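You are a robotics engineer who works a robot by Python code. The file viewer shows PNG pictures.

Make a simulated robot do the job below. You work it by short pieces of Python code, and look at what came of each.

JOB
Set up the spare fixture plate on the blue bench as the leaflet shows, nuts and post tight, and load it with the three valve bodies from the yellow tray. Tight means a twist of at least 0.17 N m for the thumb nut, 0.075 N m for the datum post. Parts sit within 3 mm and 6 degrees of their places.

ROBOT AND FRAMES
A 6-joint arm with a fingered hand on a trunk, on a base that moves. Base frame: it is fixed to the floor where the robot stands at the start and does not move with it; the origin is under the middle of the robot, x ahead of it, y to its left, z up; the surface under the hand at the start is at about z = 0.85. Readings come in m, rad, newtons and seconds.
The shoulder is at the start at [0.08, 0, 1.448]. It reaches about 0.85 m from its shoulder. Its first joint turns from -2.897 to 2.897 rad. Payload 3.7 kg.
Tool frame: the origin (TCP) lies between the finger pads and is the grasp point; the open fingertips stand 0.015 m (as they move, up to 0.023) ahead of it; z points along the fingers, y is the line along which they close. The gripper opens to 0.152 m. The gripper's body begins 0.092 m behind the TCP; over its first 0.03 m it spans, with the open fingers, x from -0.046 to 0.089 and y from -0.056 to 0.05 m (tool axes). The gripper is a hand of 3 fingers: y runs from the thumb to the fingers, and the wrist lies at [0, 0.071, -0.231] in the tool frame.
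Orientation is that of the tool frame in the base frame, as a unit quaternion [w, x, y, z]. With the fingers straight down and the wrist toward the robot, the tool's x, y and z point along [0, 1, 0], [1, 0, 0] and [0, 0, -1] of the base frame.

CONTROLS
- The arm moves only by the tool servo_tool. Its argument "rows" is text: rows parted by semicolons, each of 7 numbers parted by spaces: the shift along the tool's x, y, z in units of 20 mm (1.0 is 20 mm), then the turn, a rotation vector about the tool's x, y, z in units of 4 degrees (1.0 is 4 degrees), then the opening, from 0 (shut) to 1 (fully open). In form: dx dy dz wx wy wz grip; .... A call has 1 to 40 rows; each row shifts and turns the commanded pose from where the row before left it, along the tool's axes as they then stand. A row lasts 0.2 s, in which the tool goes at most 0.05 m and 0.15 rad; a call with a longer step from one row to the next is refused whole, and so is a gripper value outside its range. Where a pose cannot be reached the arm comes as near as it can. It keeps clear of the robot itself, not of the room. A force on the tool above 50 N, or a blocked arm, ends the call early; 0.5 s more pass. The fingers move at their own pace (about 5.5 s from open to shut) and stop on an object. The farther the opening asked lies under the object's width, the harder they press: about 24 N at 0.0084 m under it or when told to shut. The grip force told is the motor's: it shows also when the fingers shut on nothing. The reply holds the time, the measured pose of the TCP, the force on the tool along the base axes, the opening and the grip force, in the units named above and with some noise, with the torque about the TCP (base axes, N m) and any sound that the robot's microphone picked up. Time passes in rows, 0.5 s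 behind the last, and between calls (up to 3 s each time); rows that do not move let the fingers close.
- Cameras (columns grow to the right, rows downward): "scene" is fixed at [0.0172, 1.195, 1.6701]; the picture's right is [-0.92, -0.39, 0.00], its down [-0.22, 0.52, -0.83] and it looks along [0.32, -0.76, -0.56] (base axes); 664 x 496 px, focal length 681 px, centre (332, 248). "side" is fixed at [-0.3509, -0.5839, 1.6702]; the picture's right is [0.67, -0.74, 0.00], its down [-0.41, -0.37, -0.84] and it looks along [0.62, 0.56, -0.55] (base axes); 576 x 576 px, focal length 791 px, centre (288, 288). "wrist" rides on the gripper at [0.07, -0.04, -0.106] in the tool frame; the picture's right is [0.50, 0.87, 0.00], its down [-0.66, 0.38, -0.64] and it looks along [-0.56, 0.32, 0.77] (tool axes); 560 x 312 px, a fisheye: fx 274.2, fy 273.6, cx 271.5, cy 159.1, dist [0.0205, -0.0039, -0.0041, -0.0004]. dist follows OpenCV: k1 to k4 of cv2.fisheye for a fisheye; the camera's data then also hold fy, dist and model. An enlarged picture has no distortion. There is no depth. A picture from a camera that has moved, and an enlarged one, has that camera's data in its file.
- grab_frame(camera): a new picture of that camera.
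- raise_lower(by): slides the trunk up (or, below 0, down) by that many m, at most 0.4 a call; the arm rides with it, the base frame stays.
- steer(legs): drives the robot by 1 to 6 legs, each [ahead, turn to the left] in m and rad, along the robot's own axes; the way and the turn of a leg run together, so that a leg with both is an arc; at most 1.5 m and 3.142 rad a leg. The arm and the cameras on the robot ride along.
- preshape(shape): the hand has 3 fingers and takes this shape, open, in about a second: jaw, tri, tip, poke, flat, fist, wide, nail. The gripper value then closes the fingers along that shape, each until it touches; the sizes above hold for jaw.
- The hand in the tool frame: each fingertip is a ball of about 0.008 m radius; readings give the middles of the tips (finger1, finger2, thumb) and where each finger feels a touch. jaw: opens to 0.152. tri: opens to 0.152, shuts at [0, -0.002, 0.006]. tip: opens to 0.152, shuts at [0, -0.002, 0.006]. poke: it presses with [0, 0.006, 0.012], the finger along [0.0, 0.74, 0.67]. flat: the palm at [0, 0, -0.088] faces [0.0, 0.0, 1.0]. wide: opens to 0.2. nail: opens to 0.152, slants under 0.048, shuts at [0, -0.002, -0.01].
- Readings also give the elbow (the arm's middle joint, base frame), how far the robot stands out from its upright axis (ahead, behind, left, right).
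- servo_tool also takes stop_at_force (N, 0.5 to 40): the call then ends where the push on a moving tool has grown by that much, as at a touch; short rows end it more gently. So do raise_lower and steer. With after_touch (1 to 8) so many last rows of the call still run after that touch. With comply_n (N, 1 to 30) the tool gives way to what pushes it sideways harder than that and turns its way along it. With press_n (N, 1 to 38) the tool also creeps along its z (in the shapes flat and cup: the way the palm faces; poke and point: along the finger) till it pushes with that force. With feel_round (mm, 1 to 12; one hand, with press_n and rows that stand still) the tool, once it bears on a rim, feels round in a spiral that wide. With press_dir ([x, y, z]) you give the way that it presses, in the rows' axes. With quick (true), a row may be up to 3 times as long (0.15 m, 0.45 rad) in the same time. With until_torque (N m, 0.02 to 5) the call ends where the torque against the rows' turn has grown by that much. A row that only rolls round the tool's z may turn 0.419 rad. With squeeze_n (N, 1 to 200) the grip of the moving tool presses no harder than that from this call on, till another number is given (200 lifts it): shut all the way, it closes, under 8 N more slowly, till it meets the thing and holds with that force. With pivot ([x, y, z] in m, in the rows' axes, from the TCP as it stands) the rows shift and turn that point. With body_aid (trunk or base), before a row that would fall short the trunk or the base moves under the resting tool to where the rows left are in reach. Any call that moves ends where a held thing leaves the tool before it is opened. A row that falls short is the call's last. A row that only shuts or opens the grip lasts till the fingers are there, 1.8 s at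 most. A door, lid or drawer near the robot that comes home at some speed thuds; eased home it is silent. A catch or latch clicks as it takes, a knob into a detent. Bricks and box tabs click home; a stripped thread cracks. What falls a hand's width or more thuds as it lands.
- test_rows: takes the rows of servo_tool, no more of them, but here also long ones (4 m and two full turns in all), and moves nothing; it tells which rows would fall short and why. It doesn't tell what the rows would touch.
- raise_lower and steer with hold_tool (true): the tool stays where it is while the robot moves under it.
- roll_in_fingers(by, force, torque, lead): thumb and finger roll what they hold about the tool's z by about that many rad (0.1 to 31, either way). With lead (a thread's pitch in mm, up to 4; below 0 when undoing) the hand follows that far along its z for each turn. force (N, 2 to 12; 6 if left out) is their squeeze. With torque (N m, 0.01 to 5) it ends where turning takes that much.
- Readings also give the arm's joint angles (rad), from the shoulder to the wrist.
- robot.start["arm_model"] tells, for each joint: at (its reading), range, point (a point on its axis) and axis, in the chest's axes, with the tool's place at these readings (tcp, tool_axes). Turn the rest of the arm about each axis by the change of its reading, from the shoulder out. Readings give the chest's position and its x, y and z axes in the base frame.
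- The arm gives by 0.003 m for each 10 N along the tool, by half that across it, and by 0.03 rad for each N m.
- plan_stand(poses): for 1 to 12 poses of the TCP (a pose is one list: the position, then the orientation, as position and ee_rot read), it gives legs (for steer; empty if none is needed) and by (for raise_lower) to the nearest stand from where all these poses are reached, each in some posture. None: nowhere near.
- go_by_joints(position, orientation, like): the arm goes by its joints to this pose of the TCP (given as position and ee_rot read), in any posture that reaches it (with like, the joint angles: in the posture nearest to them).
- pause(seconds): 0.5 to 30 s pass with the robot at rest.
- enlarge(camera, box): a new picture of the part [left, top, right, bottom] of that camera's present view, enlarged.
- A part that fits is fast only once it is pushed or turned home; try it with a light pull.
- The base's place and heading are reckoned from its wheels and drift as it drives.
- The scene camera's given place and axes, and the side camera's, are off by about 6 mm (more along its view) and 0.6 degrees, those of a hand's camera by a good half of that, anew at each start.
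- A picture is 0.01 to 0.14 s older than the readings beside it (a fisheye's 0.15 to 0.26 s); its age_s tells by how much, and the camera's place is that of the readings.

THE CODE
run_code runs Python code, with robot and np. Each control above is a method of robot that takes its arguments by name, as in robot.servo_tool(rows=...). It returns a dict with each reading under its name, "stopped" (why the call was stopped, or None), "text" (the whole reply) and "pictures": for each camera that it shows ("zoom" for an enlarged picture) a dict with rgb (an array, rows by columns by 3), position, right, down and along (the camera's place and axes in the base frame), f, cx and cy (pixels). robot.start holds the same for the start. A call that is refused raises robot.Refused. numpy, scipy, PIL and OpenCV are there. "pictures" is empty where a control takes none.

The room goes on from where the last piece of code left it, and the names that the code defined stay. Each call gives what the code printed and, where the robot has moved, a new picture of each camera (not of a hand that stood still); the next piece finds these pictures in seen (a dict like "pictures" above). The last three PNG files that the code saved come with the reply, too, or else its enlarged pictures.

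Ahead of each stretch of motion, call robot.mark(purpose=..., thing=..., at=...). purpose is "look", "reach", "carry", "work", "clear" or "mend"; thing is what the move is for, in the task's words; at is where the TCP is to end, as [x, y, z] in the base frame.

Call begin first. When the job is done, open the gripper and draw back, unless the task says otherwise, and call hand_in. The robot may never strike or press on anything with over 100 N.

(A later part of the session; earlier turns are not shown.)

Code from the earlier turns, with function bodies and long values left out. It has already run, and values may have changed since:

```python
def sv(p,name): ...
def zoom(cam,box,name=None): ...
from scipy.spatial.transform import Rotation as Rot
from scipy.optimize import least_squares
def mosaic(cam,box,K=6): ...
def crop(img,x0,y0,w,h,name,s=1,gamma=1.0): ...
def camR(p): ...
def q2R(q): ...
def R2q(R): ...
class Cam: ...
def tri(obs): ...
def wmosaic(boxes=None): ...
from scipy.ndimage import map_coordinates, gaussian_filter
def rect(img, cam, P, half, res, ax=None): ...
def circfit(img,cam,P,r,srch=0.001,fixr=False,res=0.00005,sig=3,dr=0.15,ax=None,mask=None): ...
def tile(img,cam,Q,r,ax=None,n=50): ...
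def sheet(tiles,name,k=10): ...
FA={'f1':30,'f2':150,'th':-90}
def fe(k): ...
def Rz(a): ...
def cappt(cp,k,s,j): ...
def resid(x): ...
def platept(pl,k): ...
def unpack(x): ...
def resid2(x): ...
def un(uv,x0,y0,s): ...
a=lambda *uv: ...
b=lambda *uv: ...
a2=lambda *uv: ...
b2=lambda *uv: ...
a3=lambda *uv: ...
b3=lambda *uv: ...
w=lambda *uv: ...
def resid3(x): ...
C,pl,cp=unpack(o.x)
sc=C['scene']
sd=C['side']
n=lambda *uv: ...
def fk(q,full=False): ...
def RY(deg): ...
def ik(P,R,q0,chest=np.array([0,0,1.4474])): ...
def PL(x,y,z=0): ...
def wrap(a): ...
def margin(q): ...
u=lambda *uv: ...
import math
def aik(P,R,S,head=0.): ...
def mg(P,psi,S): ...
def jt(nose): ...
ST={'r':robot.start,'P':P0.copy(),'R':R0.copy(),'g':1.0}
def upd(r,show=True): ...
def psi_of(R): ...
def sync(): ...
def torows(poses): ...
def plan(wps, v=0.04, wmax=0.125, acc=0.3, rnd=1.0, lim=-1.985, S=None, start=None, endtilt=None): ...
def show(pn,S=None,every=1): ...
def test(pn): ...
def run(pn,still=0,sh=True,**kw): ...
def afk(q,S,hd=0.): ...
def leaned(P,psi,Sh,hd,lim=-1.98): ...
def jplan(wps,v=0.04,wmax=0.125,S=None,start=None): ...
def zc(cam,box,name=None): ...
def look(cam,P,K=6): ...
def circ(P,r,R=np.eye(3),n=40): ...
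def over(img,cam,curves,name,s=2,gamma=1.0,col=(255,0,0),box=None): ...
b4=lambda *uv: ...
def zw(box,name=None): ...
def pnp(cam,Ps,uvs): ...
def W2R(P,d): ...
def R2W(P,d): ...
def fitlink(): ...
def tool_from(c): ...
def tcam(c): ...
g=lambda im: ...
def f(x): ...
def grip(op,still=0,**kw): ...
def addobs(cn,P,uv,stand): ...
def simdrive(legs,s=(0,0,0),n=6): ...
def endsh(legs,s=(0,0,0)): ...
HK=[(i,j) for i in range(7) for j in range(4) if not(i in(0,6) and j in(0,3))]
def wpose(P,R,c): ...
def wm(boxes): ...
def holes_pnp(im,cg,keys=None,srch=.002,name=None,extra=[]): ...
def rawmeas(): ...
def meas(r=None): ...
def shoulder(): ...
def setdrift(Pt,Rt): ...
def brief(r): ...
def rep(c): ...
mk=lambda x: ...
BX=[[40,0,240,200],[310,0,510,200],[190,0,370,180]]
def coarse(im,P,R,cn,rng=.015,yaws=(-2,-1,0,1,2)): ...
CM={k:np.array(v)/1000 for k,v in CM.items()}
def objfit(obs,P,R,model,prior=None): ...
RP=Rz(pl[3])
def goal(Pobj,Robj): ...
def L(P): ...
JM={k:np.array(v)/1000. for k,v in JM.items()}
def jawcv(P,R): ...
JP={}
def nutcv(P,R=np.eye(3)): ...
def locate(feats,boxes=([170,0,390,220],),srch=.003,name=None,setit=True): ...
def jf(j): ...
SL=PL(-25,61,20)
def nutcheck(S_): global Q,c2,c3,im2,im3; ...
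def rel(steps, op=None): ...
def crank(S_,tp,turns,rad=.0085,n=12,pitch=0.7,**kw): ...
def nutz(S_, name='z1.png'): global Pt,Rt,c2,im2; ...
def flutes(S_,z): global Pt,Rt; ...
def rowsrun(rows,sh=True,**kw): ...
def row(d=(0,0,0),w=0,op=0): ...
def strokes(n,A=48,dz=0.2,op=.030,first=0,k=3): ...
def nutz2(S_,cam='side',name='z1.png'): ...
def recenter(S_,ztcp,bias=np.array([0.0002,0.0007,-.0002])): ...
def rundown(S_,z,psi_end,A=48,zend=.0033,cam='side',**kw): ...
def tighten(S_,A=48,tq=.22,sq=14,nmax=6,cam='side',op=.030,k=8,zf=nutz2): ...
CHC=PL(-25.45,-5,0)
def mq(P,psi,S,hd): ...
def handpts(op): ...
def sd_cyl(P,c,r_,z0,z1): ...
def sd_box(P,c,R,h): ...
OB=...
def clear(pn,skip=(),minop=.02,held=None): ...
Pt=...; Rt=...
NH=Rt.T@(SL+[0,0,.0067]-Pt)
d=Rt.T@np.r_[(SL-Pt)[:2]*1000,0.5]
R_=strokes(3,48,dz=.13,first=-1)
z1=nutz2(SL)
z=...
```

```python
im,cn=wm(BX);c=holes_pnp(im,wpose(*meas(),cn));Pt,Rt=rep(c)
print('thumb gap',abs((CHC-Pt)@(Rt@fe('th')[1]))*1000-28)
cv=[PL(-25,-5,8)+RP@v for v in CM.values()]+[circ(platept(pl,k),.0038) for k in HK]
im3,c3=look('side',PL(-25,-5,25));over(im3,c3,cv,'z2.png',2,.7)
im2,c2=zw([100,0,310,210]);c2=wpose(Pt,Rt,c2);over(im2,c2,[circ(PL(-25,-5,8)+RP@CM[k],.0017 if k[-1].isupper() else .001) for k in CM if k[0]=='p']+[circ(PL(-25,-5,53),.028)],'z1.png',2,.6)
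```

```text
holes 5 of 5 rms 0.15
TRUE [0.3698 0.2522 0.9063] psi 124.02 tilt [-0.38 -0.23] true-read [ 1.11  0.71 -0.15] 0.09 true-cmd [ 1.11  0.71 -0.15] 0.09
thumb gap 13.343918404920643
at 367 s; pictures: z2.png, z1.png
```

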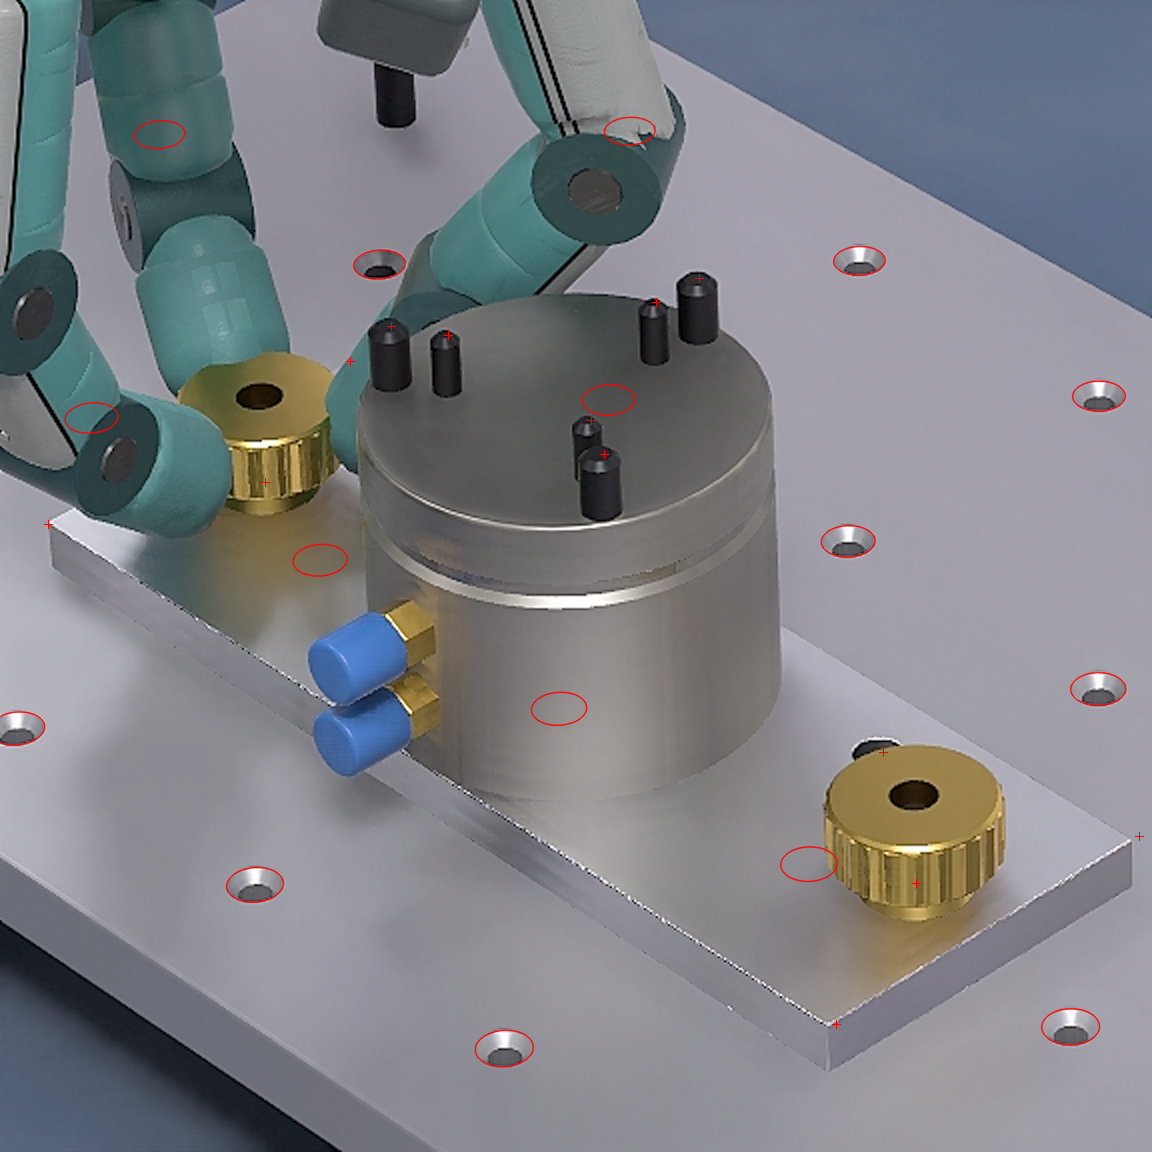

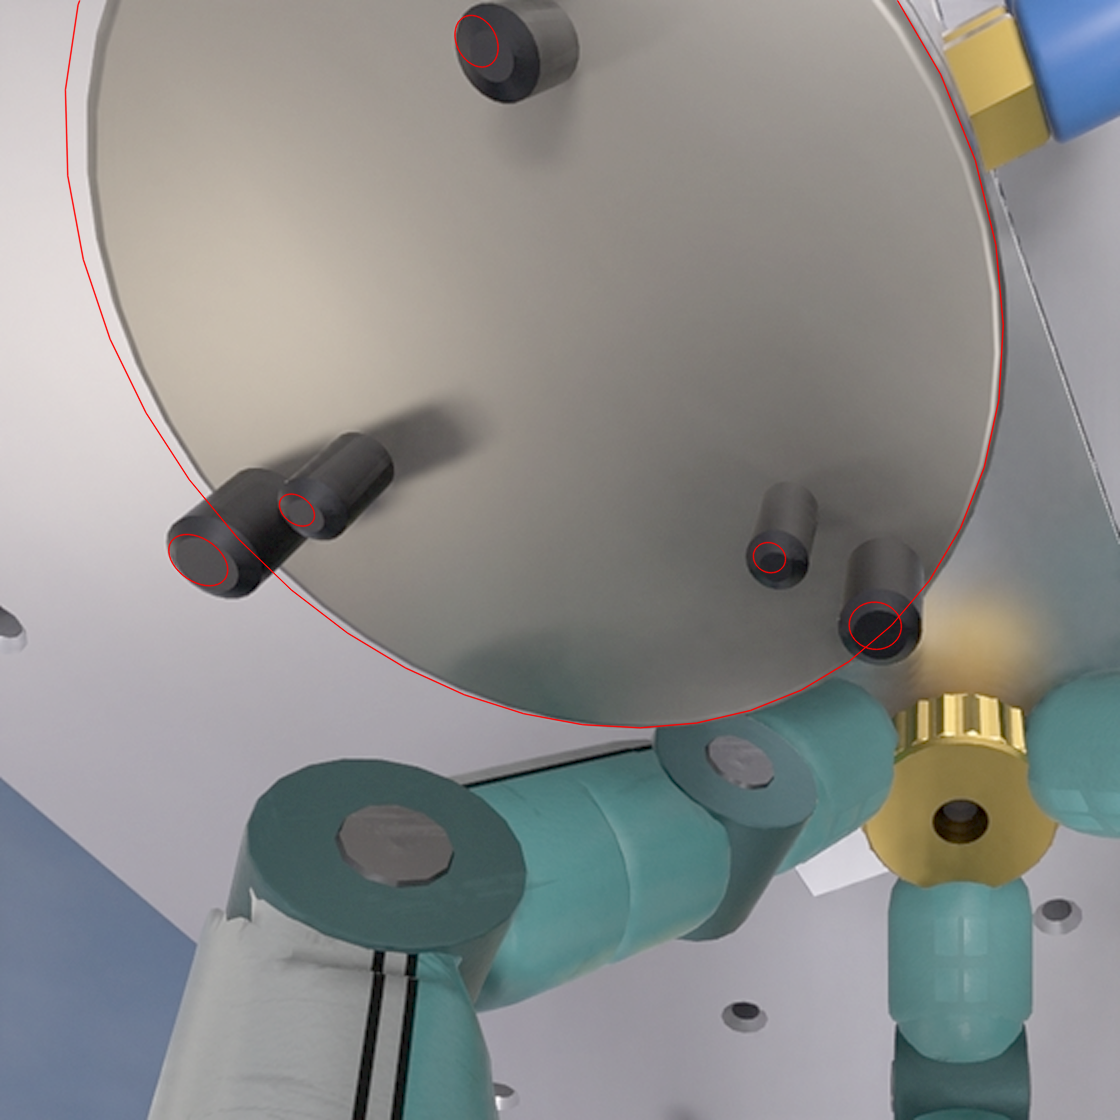

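```python
r=rowsrun([row(w=2.5),row(),row()],until_torque=.12)
im,cn=wm(BX);c=holes_pnp(im,wpose(*meas(),cn));Pt,Rt=rep(c)
im2,c2=zw([100,0,310,210]);c2=wpose(Pt,Rt,c2)
im3,c3=look('side',PL(-25,-5,25))
obs=[];tl=[]
for k,r_ in (('pinA',.00155),('pinB',.00155),('pinc',.001),('pina',.001),('pinb',.001)):
    Q,rr,s_=circfit(im2,c2,PL(-25.4,-5,7.8)+RP@CM[k],r_,srch=.0005,res=.00002,dr=.2);obs.append((c2,k,c2.proj(Q)));tl.append(tile(im2,c2,Q,rr));print(k,rr,s_)
sheet([(255*(t/255.)**.5).astype(np.uint8) for t in tl],'z1.png')
over(im3,c3,[],'z2.png',2,.7)
```

```text
pos [0.3689 0.2515 0.9064] psi 122.04 tilt [-0.3  -0.21] | t: 368.3 | wrist_force: [0.3, 2.9, 0.7] | mean force: [1.16, 3.38, 0.16] | torque: [0.02, 0.03, 0.23] | grip_width: 0.0216 | grip_force: 20.4 | fingertips: [[0.0146, 0.0094, 0.0055], [-0.0128, 0.0069, 0.0052], [0.0007, -0.0178, 0.0051]] | touch: [[0.0114, 0.0054, 0.0044], [-0.0079, 0.0036, 0.0051], [0.0021, -0.0132, 0.0055]] | joint angles: [1.429, -0.527, 0.0, 2.122, 0.122, -0.906, 2.943] | joints allow a turn about the tool's z of: [0.0, -1.571] | trunk 1.4782
holes 6 of 6 rms 0.17
TRUE [0.3699 0.2521 0.9062] psi 121.99 tilt [-0.38 -0.16] true-read [ 0.99  0.57 -0.2 ] -0.05 true-cmd [ 0.99  0.57 -0.2 ] -0.05
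pinA 0.0018441379792227574 1.5881637423823594
pinB 0.00179770922329812 1.1256698936695995
pinc 0.0014404438470647712 1.2596614212378874
pina 0.001012297424856129 1.0731720114237717
pinb 0.0012228976501086307 0.7337635192890803
at 368 s; pictures: scene, wrist, side, z1.png, z2.png
```

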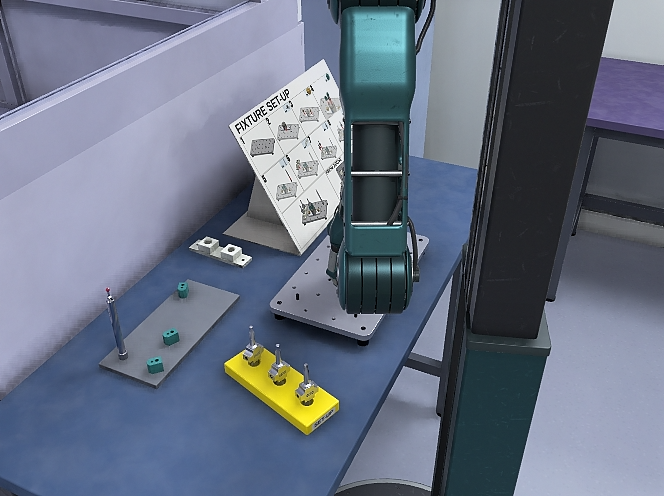

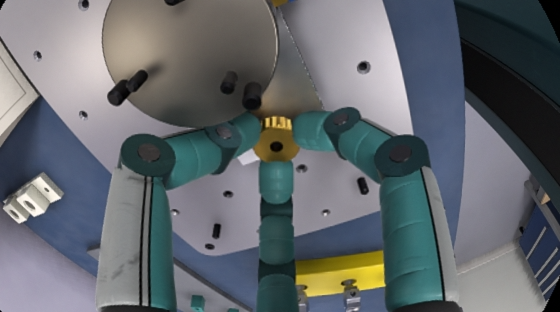

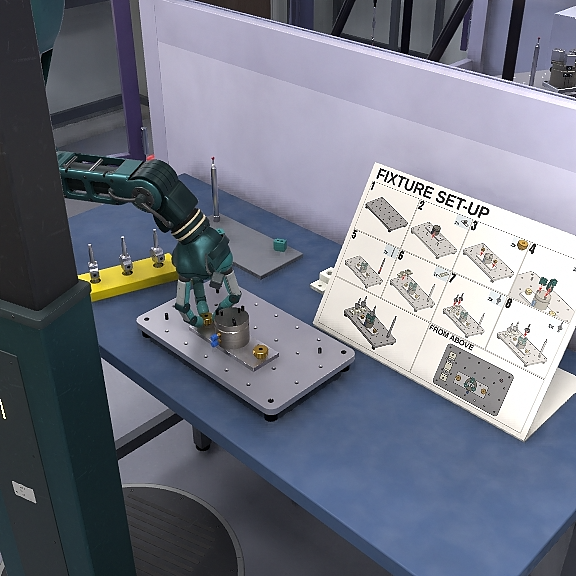

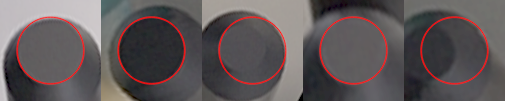

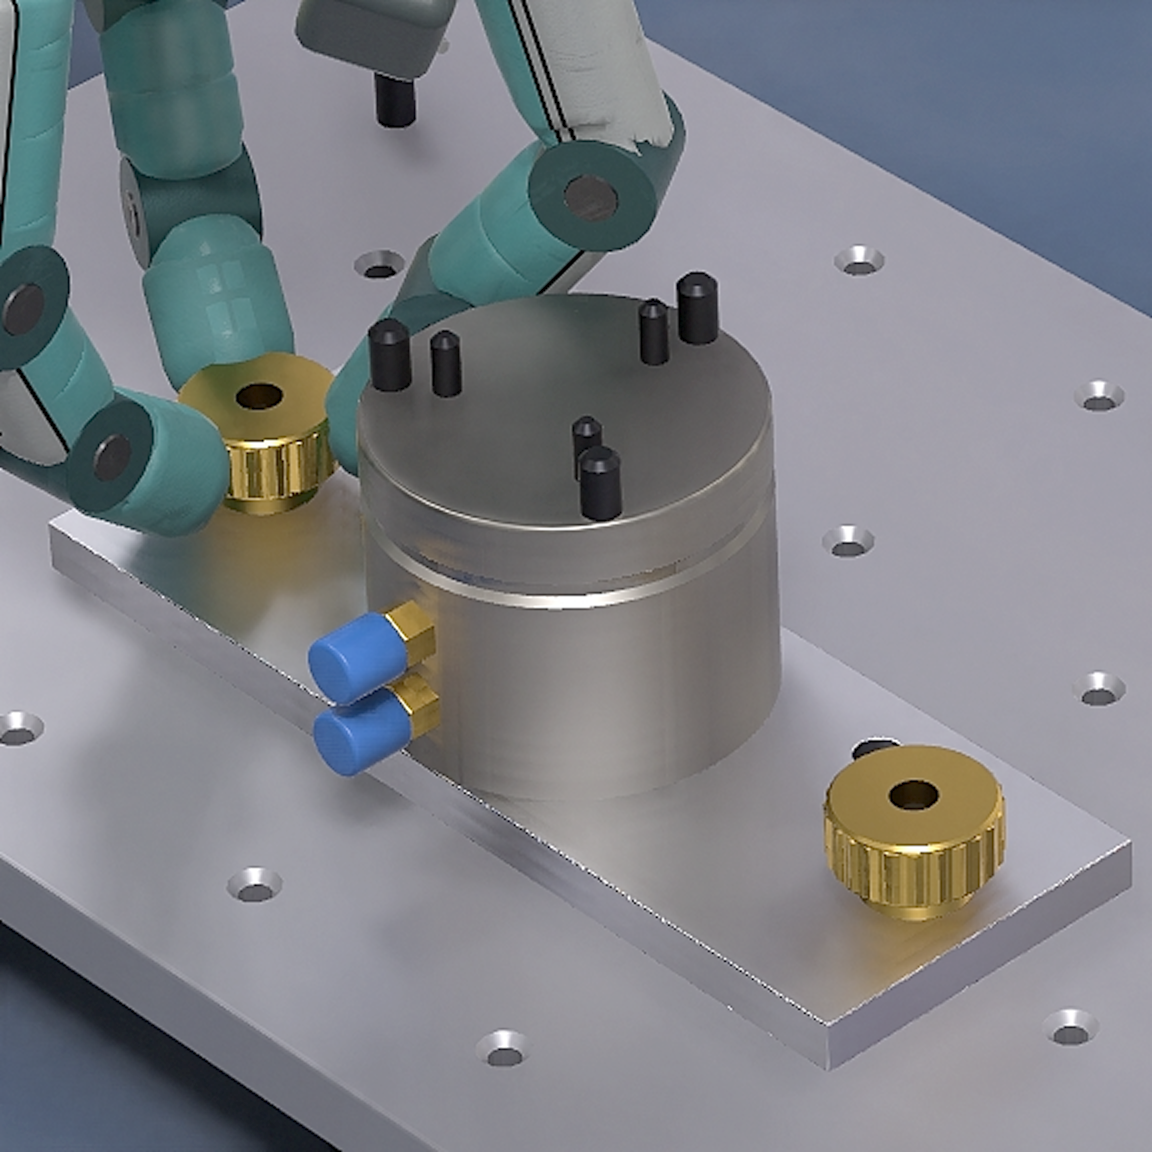

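```python
obs=[o_ for o_ in obs if o_[1] in('pinA','pinB','pina')]+[(c3,k,un(v,0,0,2)) for k,v in {'c1':(50,523),'c4':(829,1024),'c3':(1132,841),'pinC':(601,454),'pinc':(587,421),'pinb':(445,335),'pinB':(389,326),'pinA':(697,279)}.items()]
PCH,RCH=objfit(obs,PL(-25,-5,7.8),RP,CM,prior=np.array([1,1,.0001,.0003,.0003,1]))
print(RP.T@(PCH-pl[:3])*1000)
print('back edge',sd.onz(b4(205,252),.85),sd.onz(b4(1440,818),.85),sc.onz(a2(0,420),.85),sc.onz(a2(488,0),.85))
im,c_=zc('side',[300,0,576,276]);over(im,c_,[np.array([[x,.9,z],[x-.042,-.1,z]]) for x in (.795,) for z in (1.2,1.25)],'z1.png',1.5)
im,c_=zc('scene',[0,0,332,248]);over(im,c_,[np.array([[x,.9,z],[x-.042,-.1,z]]) for x in (.795,) for z in (1.2,1.25)],'z2.png',1.5)
```

```text
obj [0.3661 0.1848 0.8897] yaw -2.85 tilt [-0.  0.] res [ 0.2 -0.4 -0.5 -0.5 -0.2 -0.2 -1.3 -0.7 -0.5  0.5  0.8 -1.4 -0.6 -0.3  0.1 -0.6 -0.1 -0.5 -0.3 -0.3 -0.1 -0.3  0.   0.  -0.6 -0.1 -0.  -0. ]
[-24.9986  -4.3515   7.7392]
back edge [0.8038 0.772  0.85  ] [0.7863 0.349  0.85  ] [0.7918 0.4738 0.85  ] [0.7851 0.3256 0.85  ]
at 368 s; pictures: z1.png, z2.png
```

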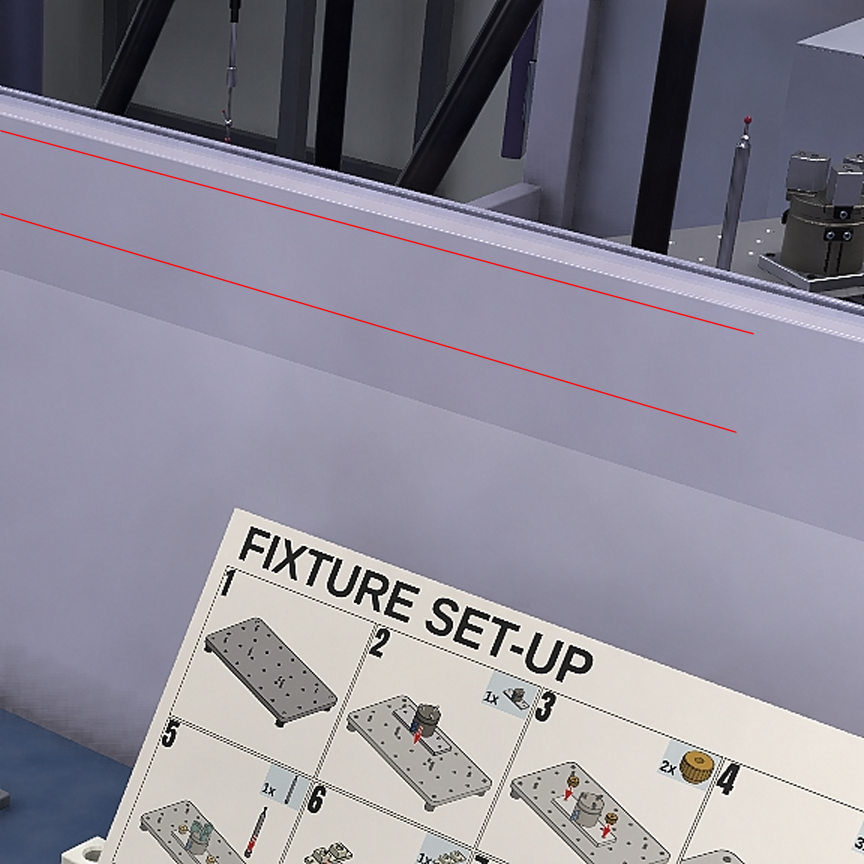

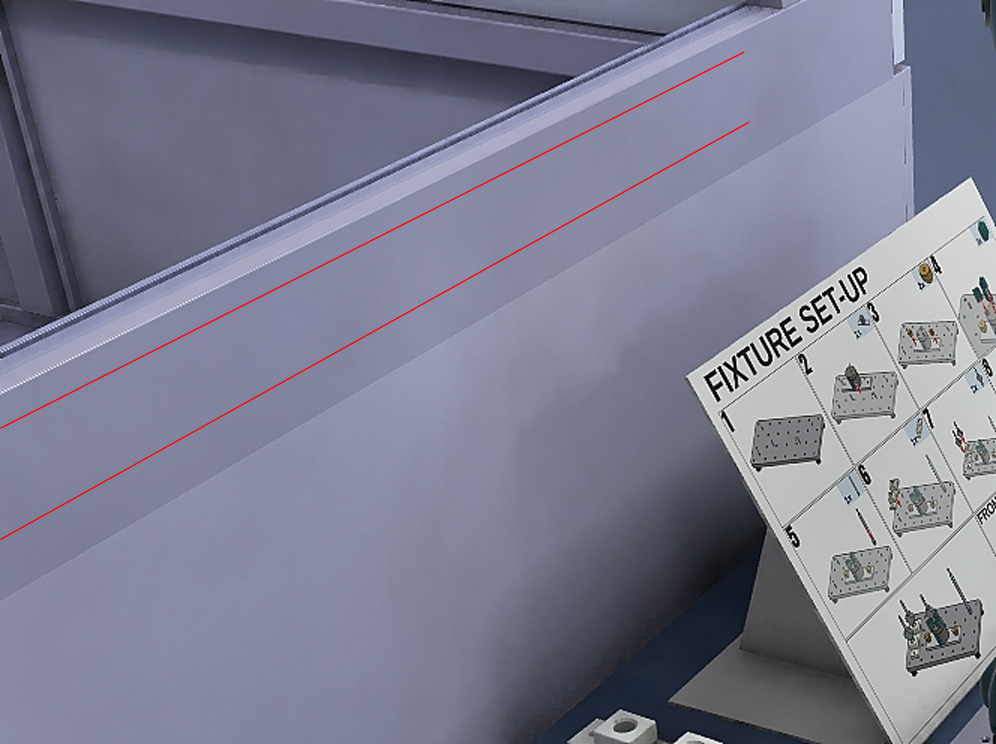

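```python
_,cA=zc('side',[300,0,576,276]);cB=c_
nrm=np.cross(cA.ray(un((0,269),0,0,1.5)),cA.ray(un((863,541),0,0,1.5)))
WP=[cB.C+cB.ray(un(u_,0,0,1.5))*((cA.C-cB.C)@nrm)/(cB.ray(un(u_,0,0,1.5))@nrm) for u_ in((0,599),(895,75))];print(WP)
OB['wall']=lambda P:(np.array([.7863,.349,0])-P)@(RP@[1,0,0])
CHC=np.r_[PCH[:2],.882]
ST['P'],ST['R'],ST['psi']=Pt,Rt,psi_of(Rt)-360
def jgrasp(j,z=.879,c=.001): P=JP[j][0]+JP[j][1]@[c,0,0];return np.r_[P[:2],z]
G1=jgrasp('1');ps=113.5-240
pn=plan([(ST['P']+[0,0,.025],-228,.036,.012),([.39,.285,.955],-210,.036,.025),(G1+[0,0,.042],ps,.032),(G1+[0,0,.022],ps,.032,.012)],start=(ST['P'],ST['R'],.036/.152))
if clear(pn)>-.002:
    robot.mark(purpose='clear',thing='thumb nut',at=L(ST['P']))
    r=grip(.036)
    robot.mark(purpose='reach',thing='jaw',at=L(G1))
    r=run(pn,still=2)
    Pt,Rt=locate(jf('1'),boxes=([200,50,350,200],),setit=False)
    im2,c2=zw([170,20,390,240]);c2=wpose(Pt,Rt,c2);over(im2,c2,jawcv(*JP['1']),'z2.png',2,.7)
```

```text
[array([0.8218, 0.566 , 1.1466]), array([ 0.7814, -0.4085,  1.1463])]
clearance {'chuck': (1, 0, 'th'), 'wall': (7, 18, 'cam'), 'plate': (11, 0, 'f2'), 'npins': (39, 8, 'f2'), 'j1': (11, 19, 'th')}
joint margin 0.070 rows 20 max tilt 0.0
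pos [0.369  0.2517 0.9073] psi 121.32 tilt [-0.27 -0.31] | t: 369.5 | wrist_force: [0.3, -0.7, 0.8] | mean force: [0.05, 1.48, 0.28] | torque: [0.04, 0.02, 0.0] | grip_width: 0.0361 | grip_force: 0.0 | fingertips: [[0.0233, 0.0129, 0.0062], [-0.0229, 0.013, 0.0065], [0.0006, -0.0257, 0.0059]] | joint angles: [1.422, -0.529, 0.0, 2.126, 0.108, -0.902, 2.965] | joints allow a turn about the tool's z of: [0.0, -1.571] | trunk 1.4782
pos [0.6742 0.3513 0.9026] psi -127.45 tilt [0.15 0.43] | t: 374.0 | wrist_force: [0.1, -0.3, -0.3] | mean force: [0.02, -0.06, -0.04] | torque: [-0.02, -0.03, 0.03] | grip_width: 0.0328 | grip_force: 0.0 | fingertips: [[0.0216, 0.0124, 0.0057], [-0.0223, 0.0141, 0.0056], [-0.0003, -0.0237, 0.0063]] | joint angles: [0.616, 0.209, 0.0, 1.421, 0.675, -1.426, 1.84] | joints allow a turn about the tool's z of: [0.873, -1.222] | trunk 1.4782
2 feats res [ 0.   0.  -0.1 -0.   0.2  0.9  0.   0.  -0.  -0. ]
TRUE [0.6745 0.3527 0.9026] psi -127.45 tilt [0.15 0.44] true-read [0.25 1.39 0.01] -0.00 true-cmd [ 0.62 -4.63  1.61] -0.95
at 374 s; pictures: scene, wrist, side, z2.png
```

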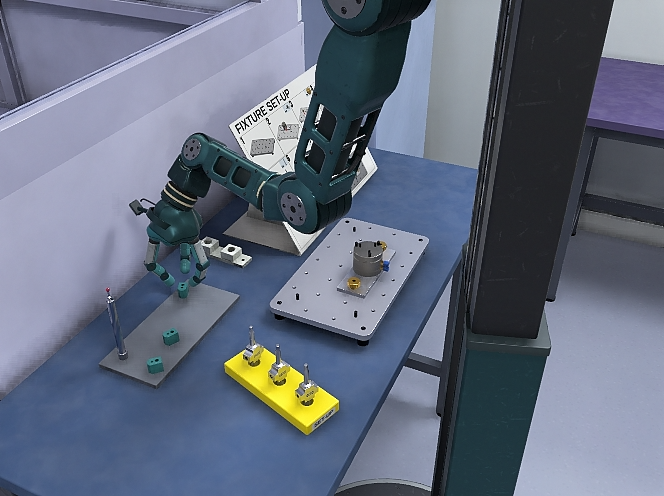

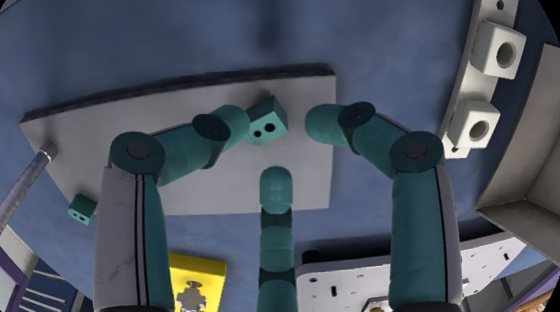

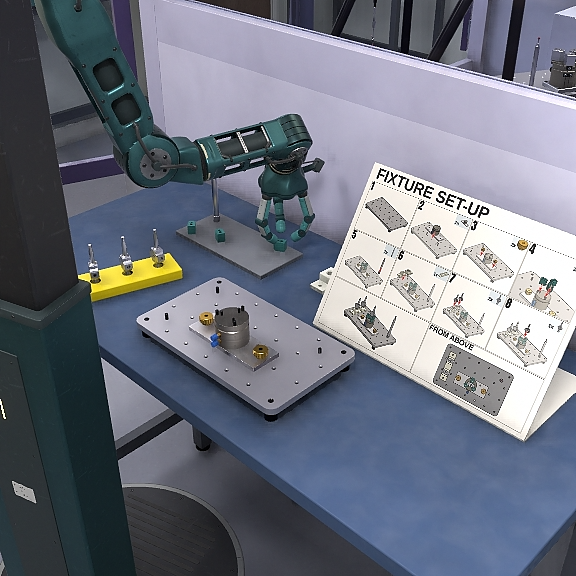

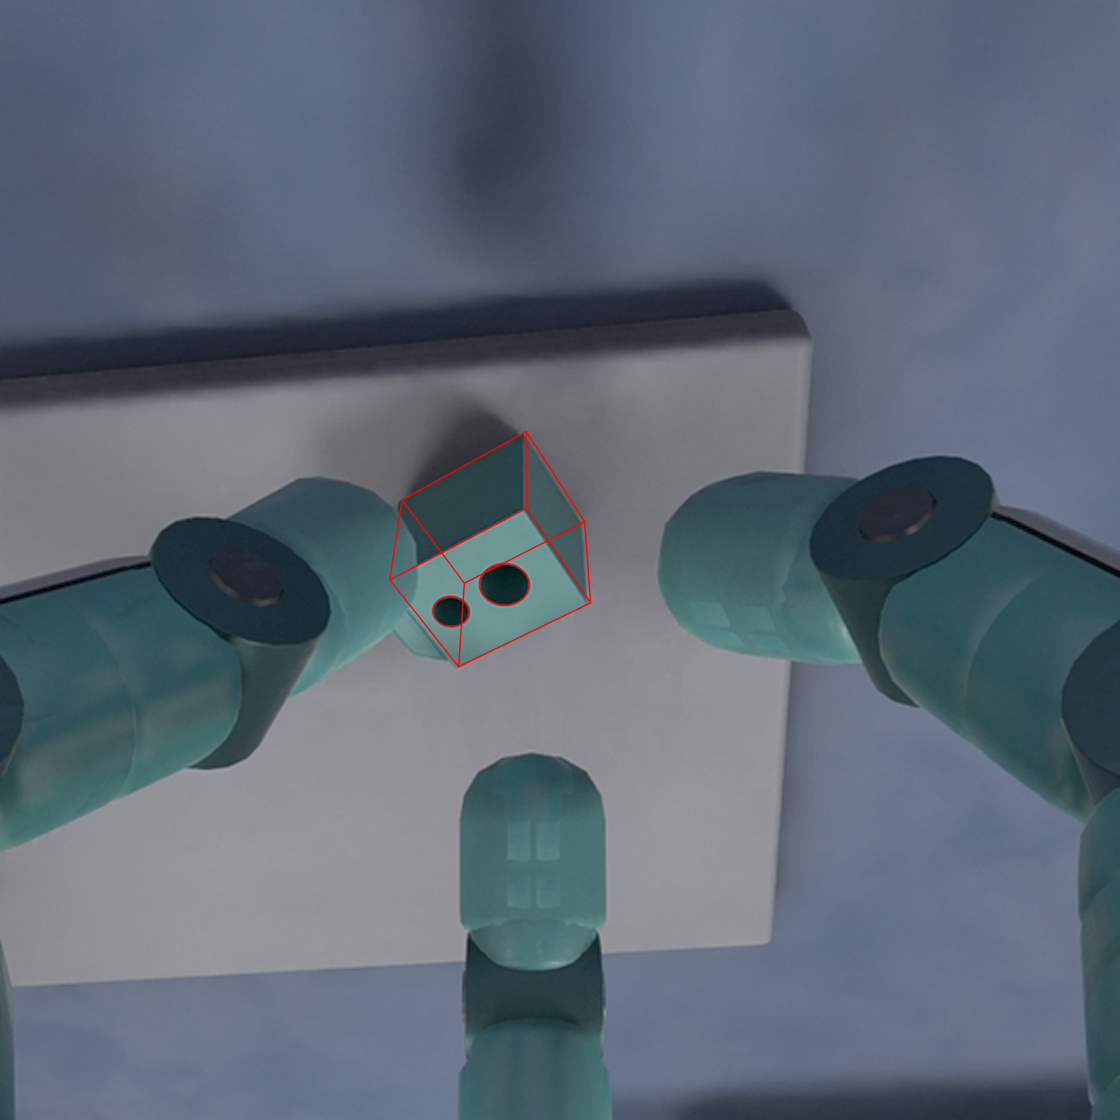

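```python
ST['P'],ST['R']=Pt,Rt
r=run(plan([(G1+[0,0,.016],ps,.031,.007),(G1,ps,.029,.007)],rnd=.6))
r=grip(0.0,still=2,squeeze_n=8)
def jawshow(P,R,cams=('side','scene')):
    global VW
    VW={}
    im,c=zw([215,80,335,200]);c=wpose(Pt,Rt,c);VW['wrist']=(im,c);over(im,c,jawcv(P,R),'z1.png',1.6,.7)
    for i,cm in enumerate(cams):
        im,c=look(cm,P);VW[cm]=(im,c);u_=c.proj(P);over(im,c,jawcv(P,R),'z%d.png'%(i+2),3,.7,box=(u_[0]-150,u_[1]-110,u_[0]+150,u_[1]+160))
Pt,Rt=meas();Pt=Pt+[0,.001,0]
jawshow(*JP['1'])
```

```text
pos [0.674  0.3571 0.8787] psi -126.51 tilt [-0.33 -0.26] | t: 375.3 | wrist_force: [-0.3, 0.3, -0.2] | torque: [0.02, 0.0, -0.03] | grip_width: 0.0295 | grip_force: 0.0 | fingertips: [[0.0196, 0.0115, 0.006], [-0.0193, 0.0125, 0.0062], [0.0002, -0.0228, 0.0057]] | joint angles: [0.599, 0.218, 0.0, 1.321, 0.674, -1.358, 1.784] | joints allow a turn about the tool's z of: [0.873, -5.061] | trunk 1.4782
pos [0.6738 0.357  0.8788] psi -126.51 tilt [-0.33 -0.26] | t: 376.9 | wrist_force: [-0.2, 0.0, 0.1] | mean force: [0.08, 0.17, 0.23] | torque: [0.0, -0.02, 0.03] | grip_width: 0.0145 | grip_force: 8.1 | fingertips: [[0.0107, 0.0058, 0.0052], [-0.0139, 0.0083, 0.006], [0.0, -0.0152, 0.005]] | touch: [[0.0061, 0.0025, 0.0054], [-0.0111, 0.003, 0.006], [-0.0037, -0.01, 0.0057]] | joint angles: [0.599, 0.218, 0.0, 1.321, 0.674, -1.358, 1.784] | joints allow a turn about the tool's z of: [0.873, -5.061] | trunk 1.4782
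at 377 s; pictures: scene, wrist, side, z1.png, z2.png, z3.png
```

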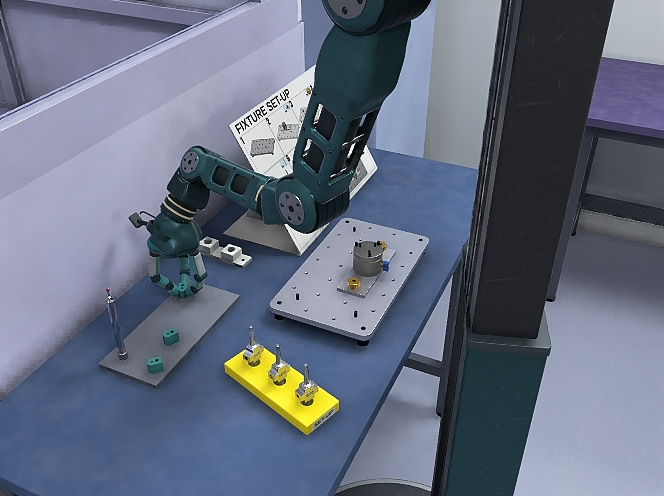

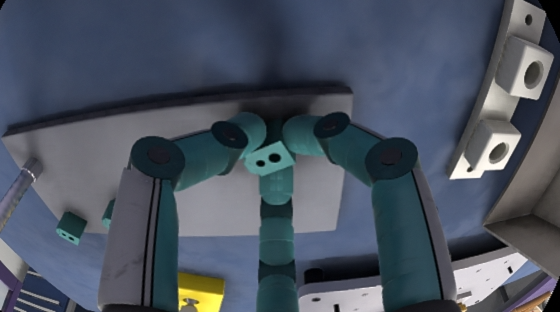

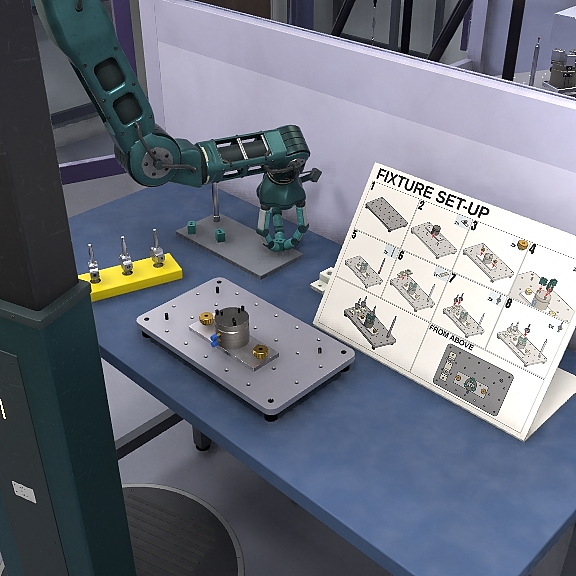

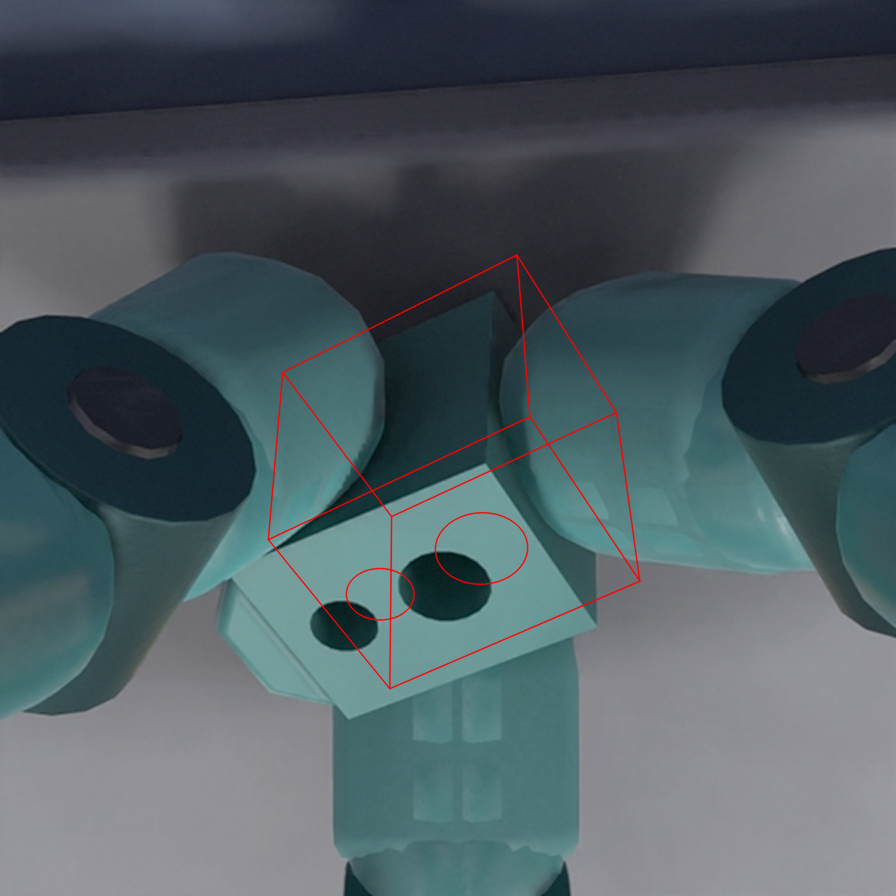

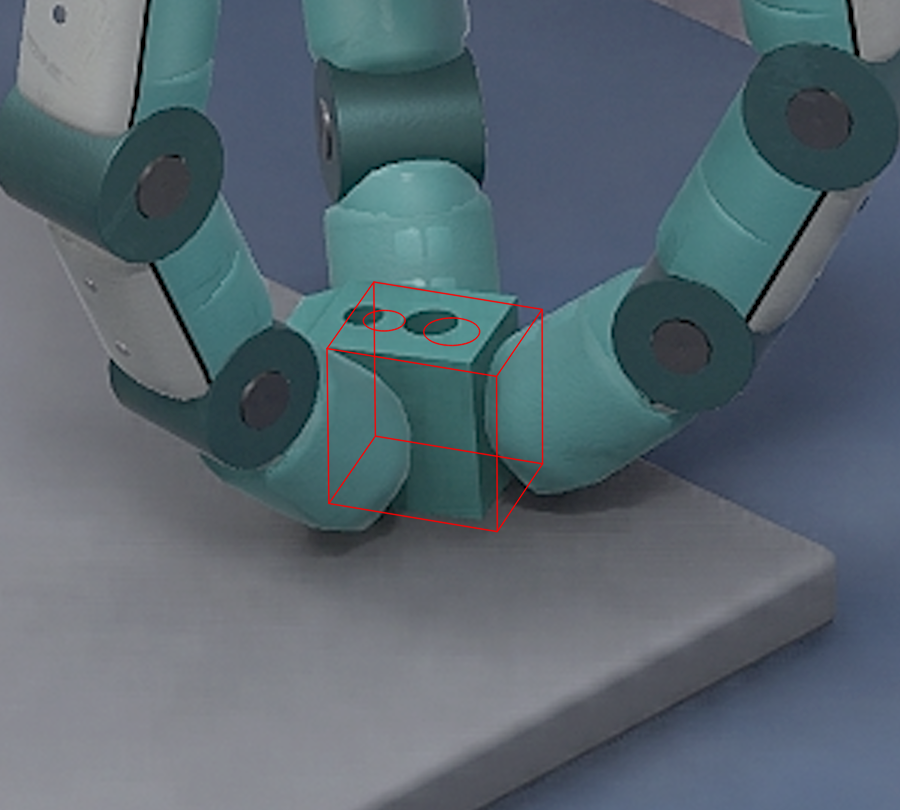

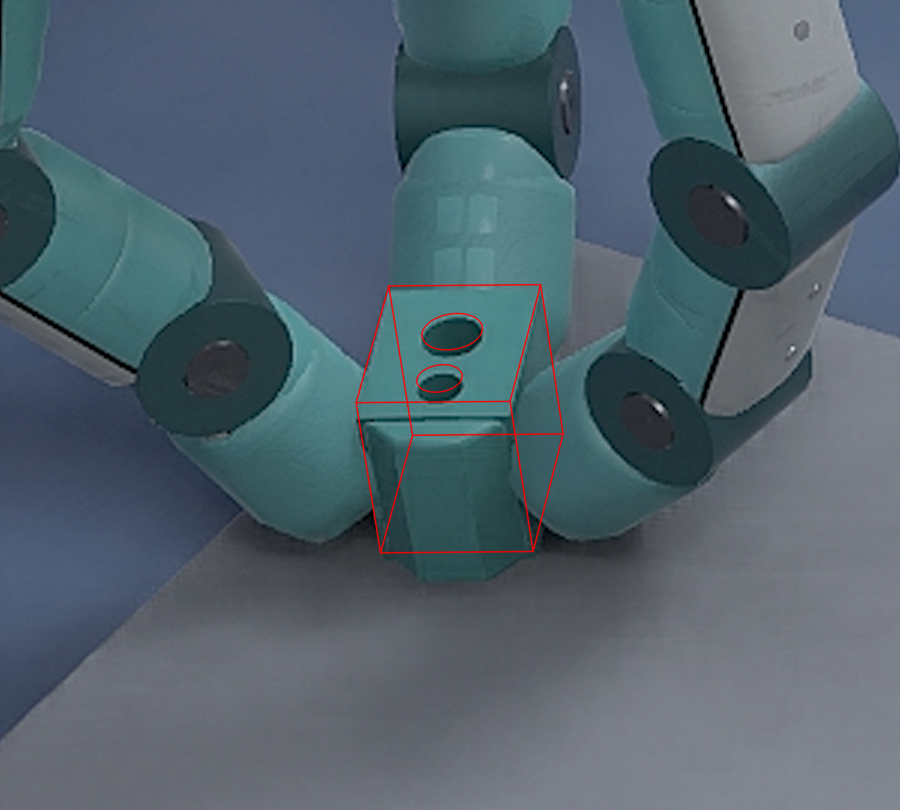

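```python
def occluded(P,c,Pt,Rt):
    ft=np.array(ST['r']['fingertips']);occ=np.zeros(len(P),bool)
    for k,f_ in zip(FA,ft):
        H,nm=handpts(2*(np.hypot(*f_[:2])-.008));H=H[[i for i,n_ in enumerate(nm) if n_==k or (n_=='body' and np.linalg.norm(c.C-Pt)>.3)]]
        W=Pt+H[:,:3]@Rt.T;d=c.C-P;Ln=np.linalg.norm(d,axis=1);d=d/Ln[:,None]
        for w_,r_ in zip(W,H[:,3]):
            t=np.clip(((w_-P)*d).sum(1),0,Ln);occ|=np.linalg.norm(P+t[:,None]*d-w_,axis=1)<r_+.0003
    return occ
def jawedges(P,R,c):
    v=R.T@(c.C-P);E=[('bl','br'),('br','fr'),('bl','fl')];vis={'b':v[0]<-.008,'l':v[1]>.008,'r':v[1]<-.008}
    if vis['b']: E+=[('bl0','br0')]
    for s in 'lr':
        if vis[s]: E+=[('b%s0'%s,'f%s0'%s),('f'+s,'f%s0'%s)]
        if vis[s] or vis['b']: E+=[('b'+s,'b%s0'%s)]
    X=[];T_=[]
    for a_,b_ in E:
        for s in np.linspace(.08,.92,16): X.append(JM[a_]*(1-s)+JM[b_]*s);T_.append(JM[b_]-JM[a_])
    for k,r_ in(('big',.00313),('small',.00234)):
        for t in np.linspace(0,2*np.pi,24,endpoint=False): X.append(JM[k]+r_*np.array([math.cos(t),math.sin(t),0]));T_.append([-math.sin(t),math.cos(t),0])
    T_=np.array(T_);return np.array(X),T_/np.linalg.norm(T_,axis=1)[:,None]
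def edgefit(views,P,R,edges=jawedges,rngs=(.0012,.0007,.0004,.0003),occl=True):
    for rg in rngs:
        D=[]
        for im,c in views:
            X,T_=edges(P,R,c);W=P+X@R.T
            if occl: ok=~occluded(W,c,Pt,Rt);X,T_,W=X[ok],T_[ok],W[ok]
            if len(X)<5: continue
            uv=c.proj(W);t=c.proj(W+T_@R.T*1e-4)-uv;n_=np.c_[-t[:,1],t[:,0]];n_/=np.linalg.norm(n_,axis=1)[:,None]
            ppm=c.f/((P-c.C)@c.R[:,2]);s=np.arange(-max(rg*ppm,1.5),max(rg*ppm,1.5)+.01,.1)
            I=gaussian_filter(np.sqrt(im.astype(float)),(.7,.7,0));q=uv[:,None]+s[None,:,None]*n_[:,None]
            g=np.sqrt(sum(np.gradient(map_coordinates(I[...,i],[q[...,1],q[...,0]],order=3),.1,axis=1)**2 for i in range(3)))
            k=(g*np.exp(-.5*(s/s[-1])**2)).argmax(1);ok=(k>0)&(k<len(s)-1)&(g.max(1)>.15)
            D.append((c,X[ok],n_[ok],(uv+s[k][:,None]*n_)[ok]))
        def f(x):
            Rr=Rot.from_rotvec(x[3:]).as_matrix()@R
            return np.concatenate([((c.proj(P+x[:3]+X@Rr.T)-uv)*n_).sum(1) for c,X,n_,uv in D])
        o=least_squares(f,np.zeros(6),x_scale=[.001]*3+[.05]*3,loss='cauchy',f_scale=max(.35,rg*1000))
        P=P+o.x[:3];R=Rot.from_rotvec(o.x[3:]).as_matrix()@R
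    print('edgefit',P,'yaw %.2f'%np.degrees(math.atan2(R[1,0],R[0,0])),'tilt',np.degrees(R[:2,2]).round(2),'n',[len(d[1]) for d in D],'med %.2f'%np.median(np.abs(o.fun)),'| in tool',(Rt.T@(P-Pt)*1000).round(2))
    return P,R
cw=VW['wrist'][1]
Pj,Rj=objfit([(cw,k,un(v,0,0,1.6)) for k,v in {'big':(444,586),'small':(343,625),'br':(487,464),'bl':(597,626),'fl':(350,718),'fr':(229,570),'br0':(494,292)}.items()],*JP['1'],JM)
Pj,Rj=edgefit([VW['wrist']],Pj,Rj)
P2,R2=edgefit([VW['side'],VW['scene']],Pj,Rj)
HP_,HR_=Rt.T@(Pj-Pt),Rt.T@Rj
jawshow(Pj,Rj)
```

```text
obj [0.6718 0.3595 0.8808] yaw 112.96 tilt [-1.01  3.24] res [-2.3  1.1 -1.5  1.1  0.4 -0.5  0.4 -0.5  0.3 -0.7  0.6 -0.1  0.2  0.1]
edgefit [0.6704 0.3596 0.8791] yaw 113.75 tilt [0.8  4.62] n [104] med 0.26 | in tool [-3.66  0.76 -0.29]
edgefit [0.67   0.3588 0.8791] yaw 112.82 tilt [-2.23  2.83] n [94, 47] med 0.46 | in tool [-3.51  1.7  -0.27]
at 377 s; pictures: z1.png, z2.png, z3.png
```

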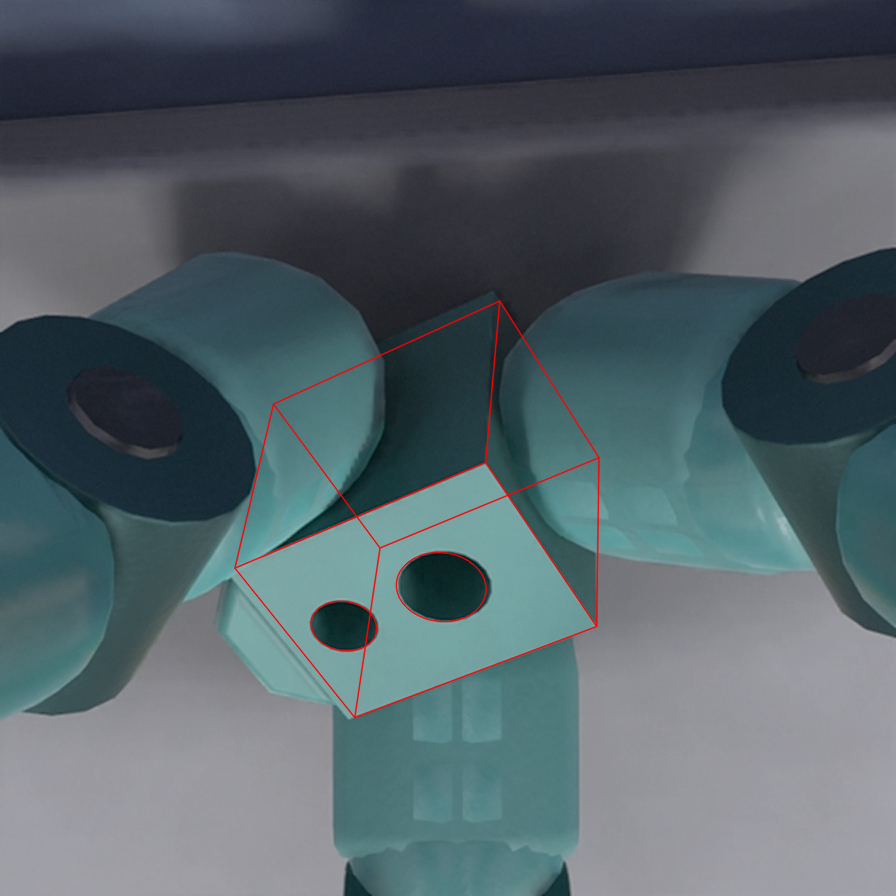

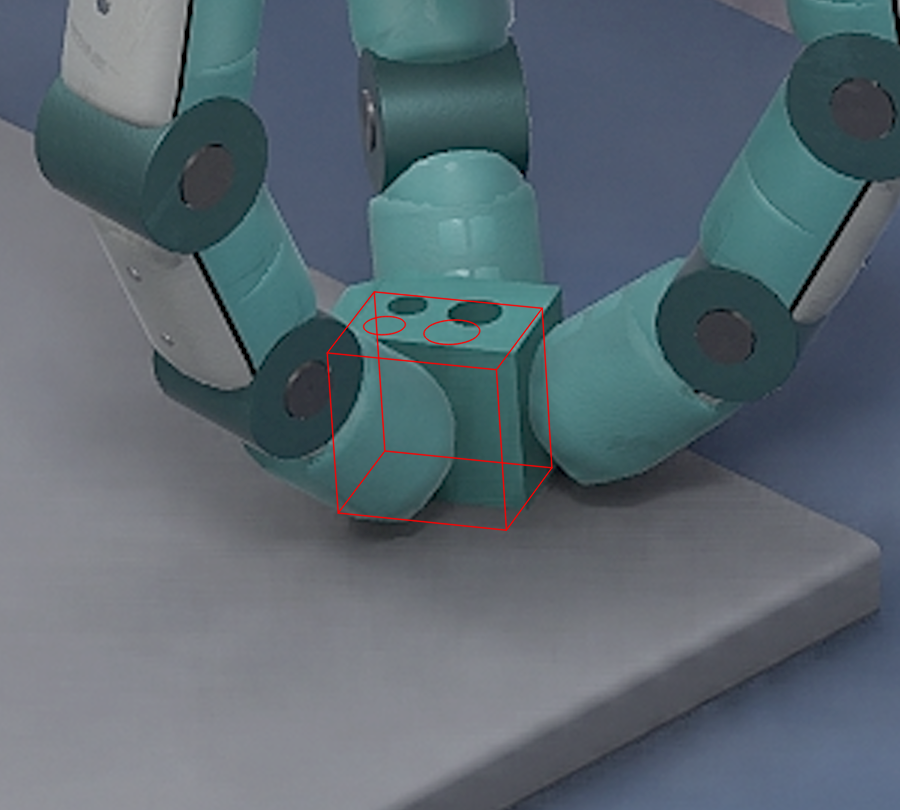

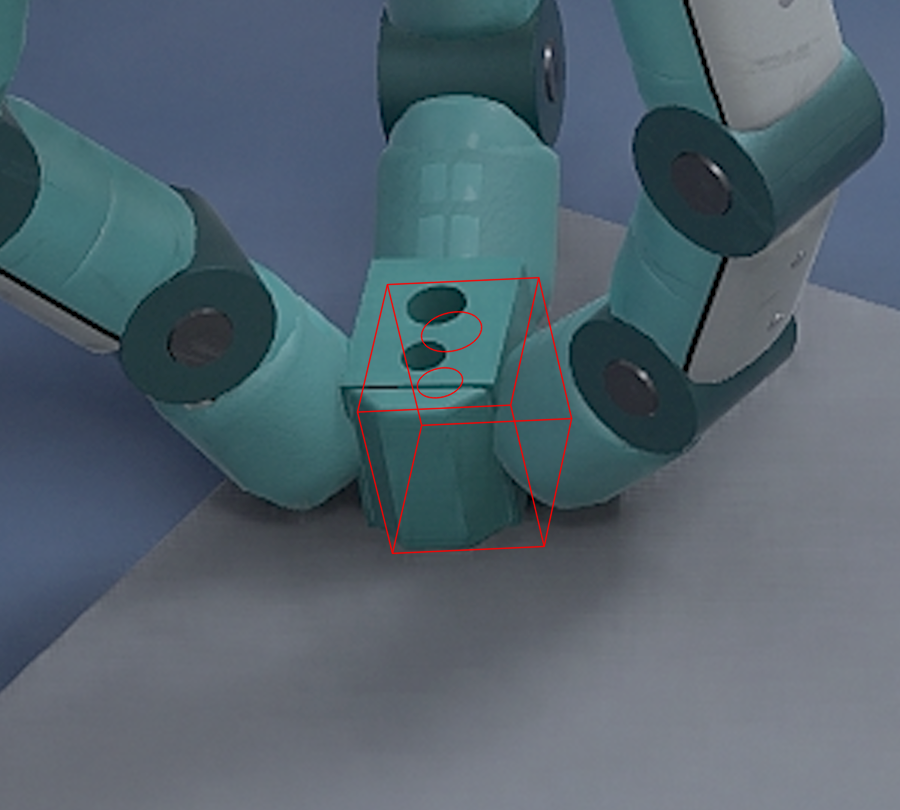

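```python
for k in JM:
    if k[0]=='b' and k!='big': JM[k][0]=-.0075
    if k[0]=='f': JM[k][0]=.0125
cw=VW['wrist'][1]
Pj,Rj=objfit([(cw,k,un(v,0,0,1.6)) for k,v in {'big':(444,586),'small':(343,625),'br':(487,464),'bl':(597,626),'fl':(350,718),'fr':(229,570),'br0':(494,292)}.items()],*JP['1'],JM)
Pj,Rj=edgefit([VW['wrist']],Pj,Rj,rngs=(.0005,.0003,.0002))
P2,R2=edgefit([VW['side'],VW['scene']],Pj,Rj)
HP_,HR_=Rt.T@(Pj-Pt),Rt.T@Rj
jawshow(Pj,Rj)
```

```text
obj [0.6722 0.3591 0.8811] yaw 112.97 tilt [-1.01  3.41] res [ 0.9  0.   1.4  0.  -0.4 -0.1 -0.2  0.2 -0.5 -0.2 -0.5  0.1 -0.   0.1]
edgefit [0.6728 0.3591 0.8819] yaw 113.11 tilt [-0.94  3.37] n [130] med 0.06 | in tool [-1.47 -0.25 -3.05]
edgefit [0.6729 0.3583 0.881 ] yaw 113.23 tilt [-1.02  3.51] n [133, 113] med 0.10 | in tool [-0.95  0.36 -2.19]
at 377 s; pictures: z1.png, z2.png, z3.png
```

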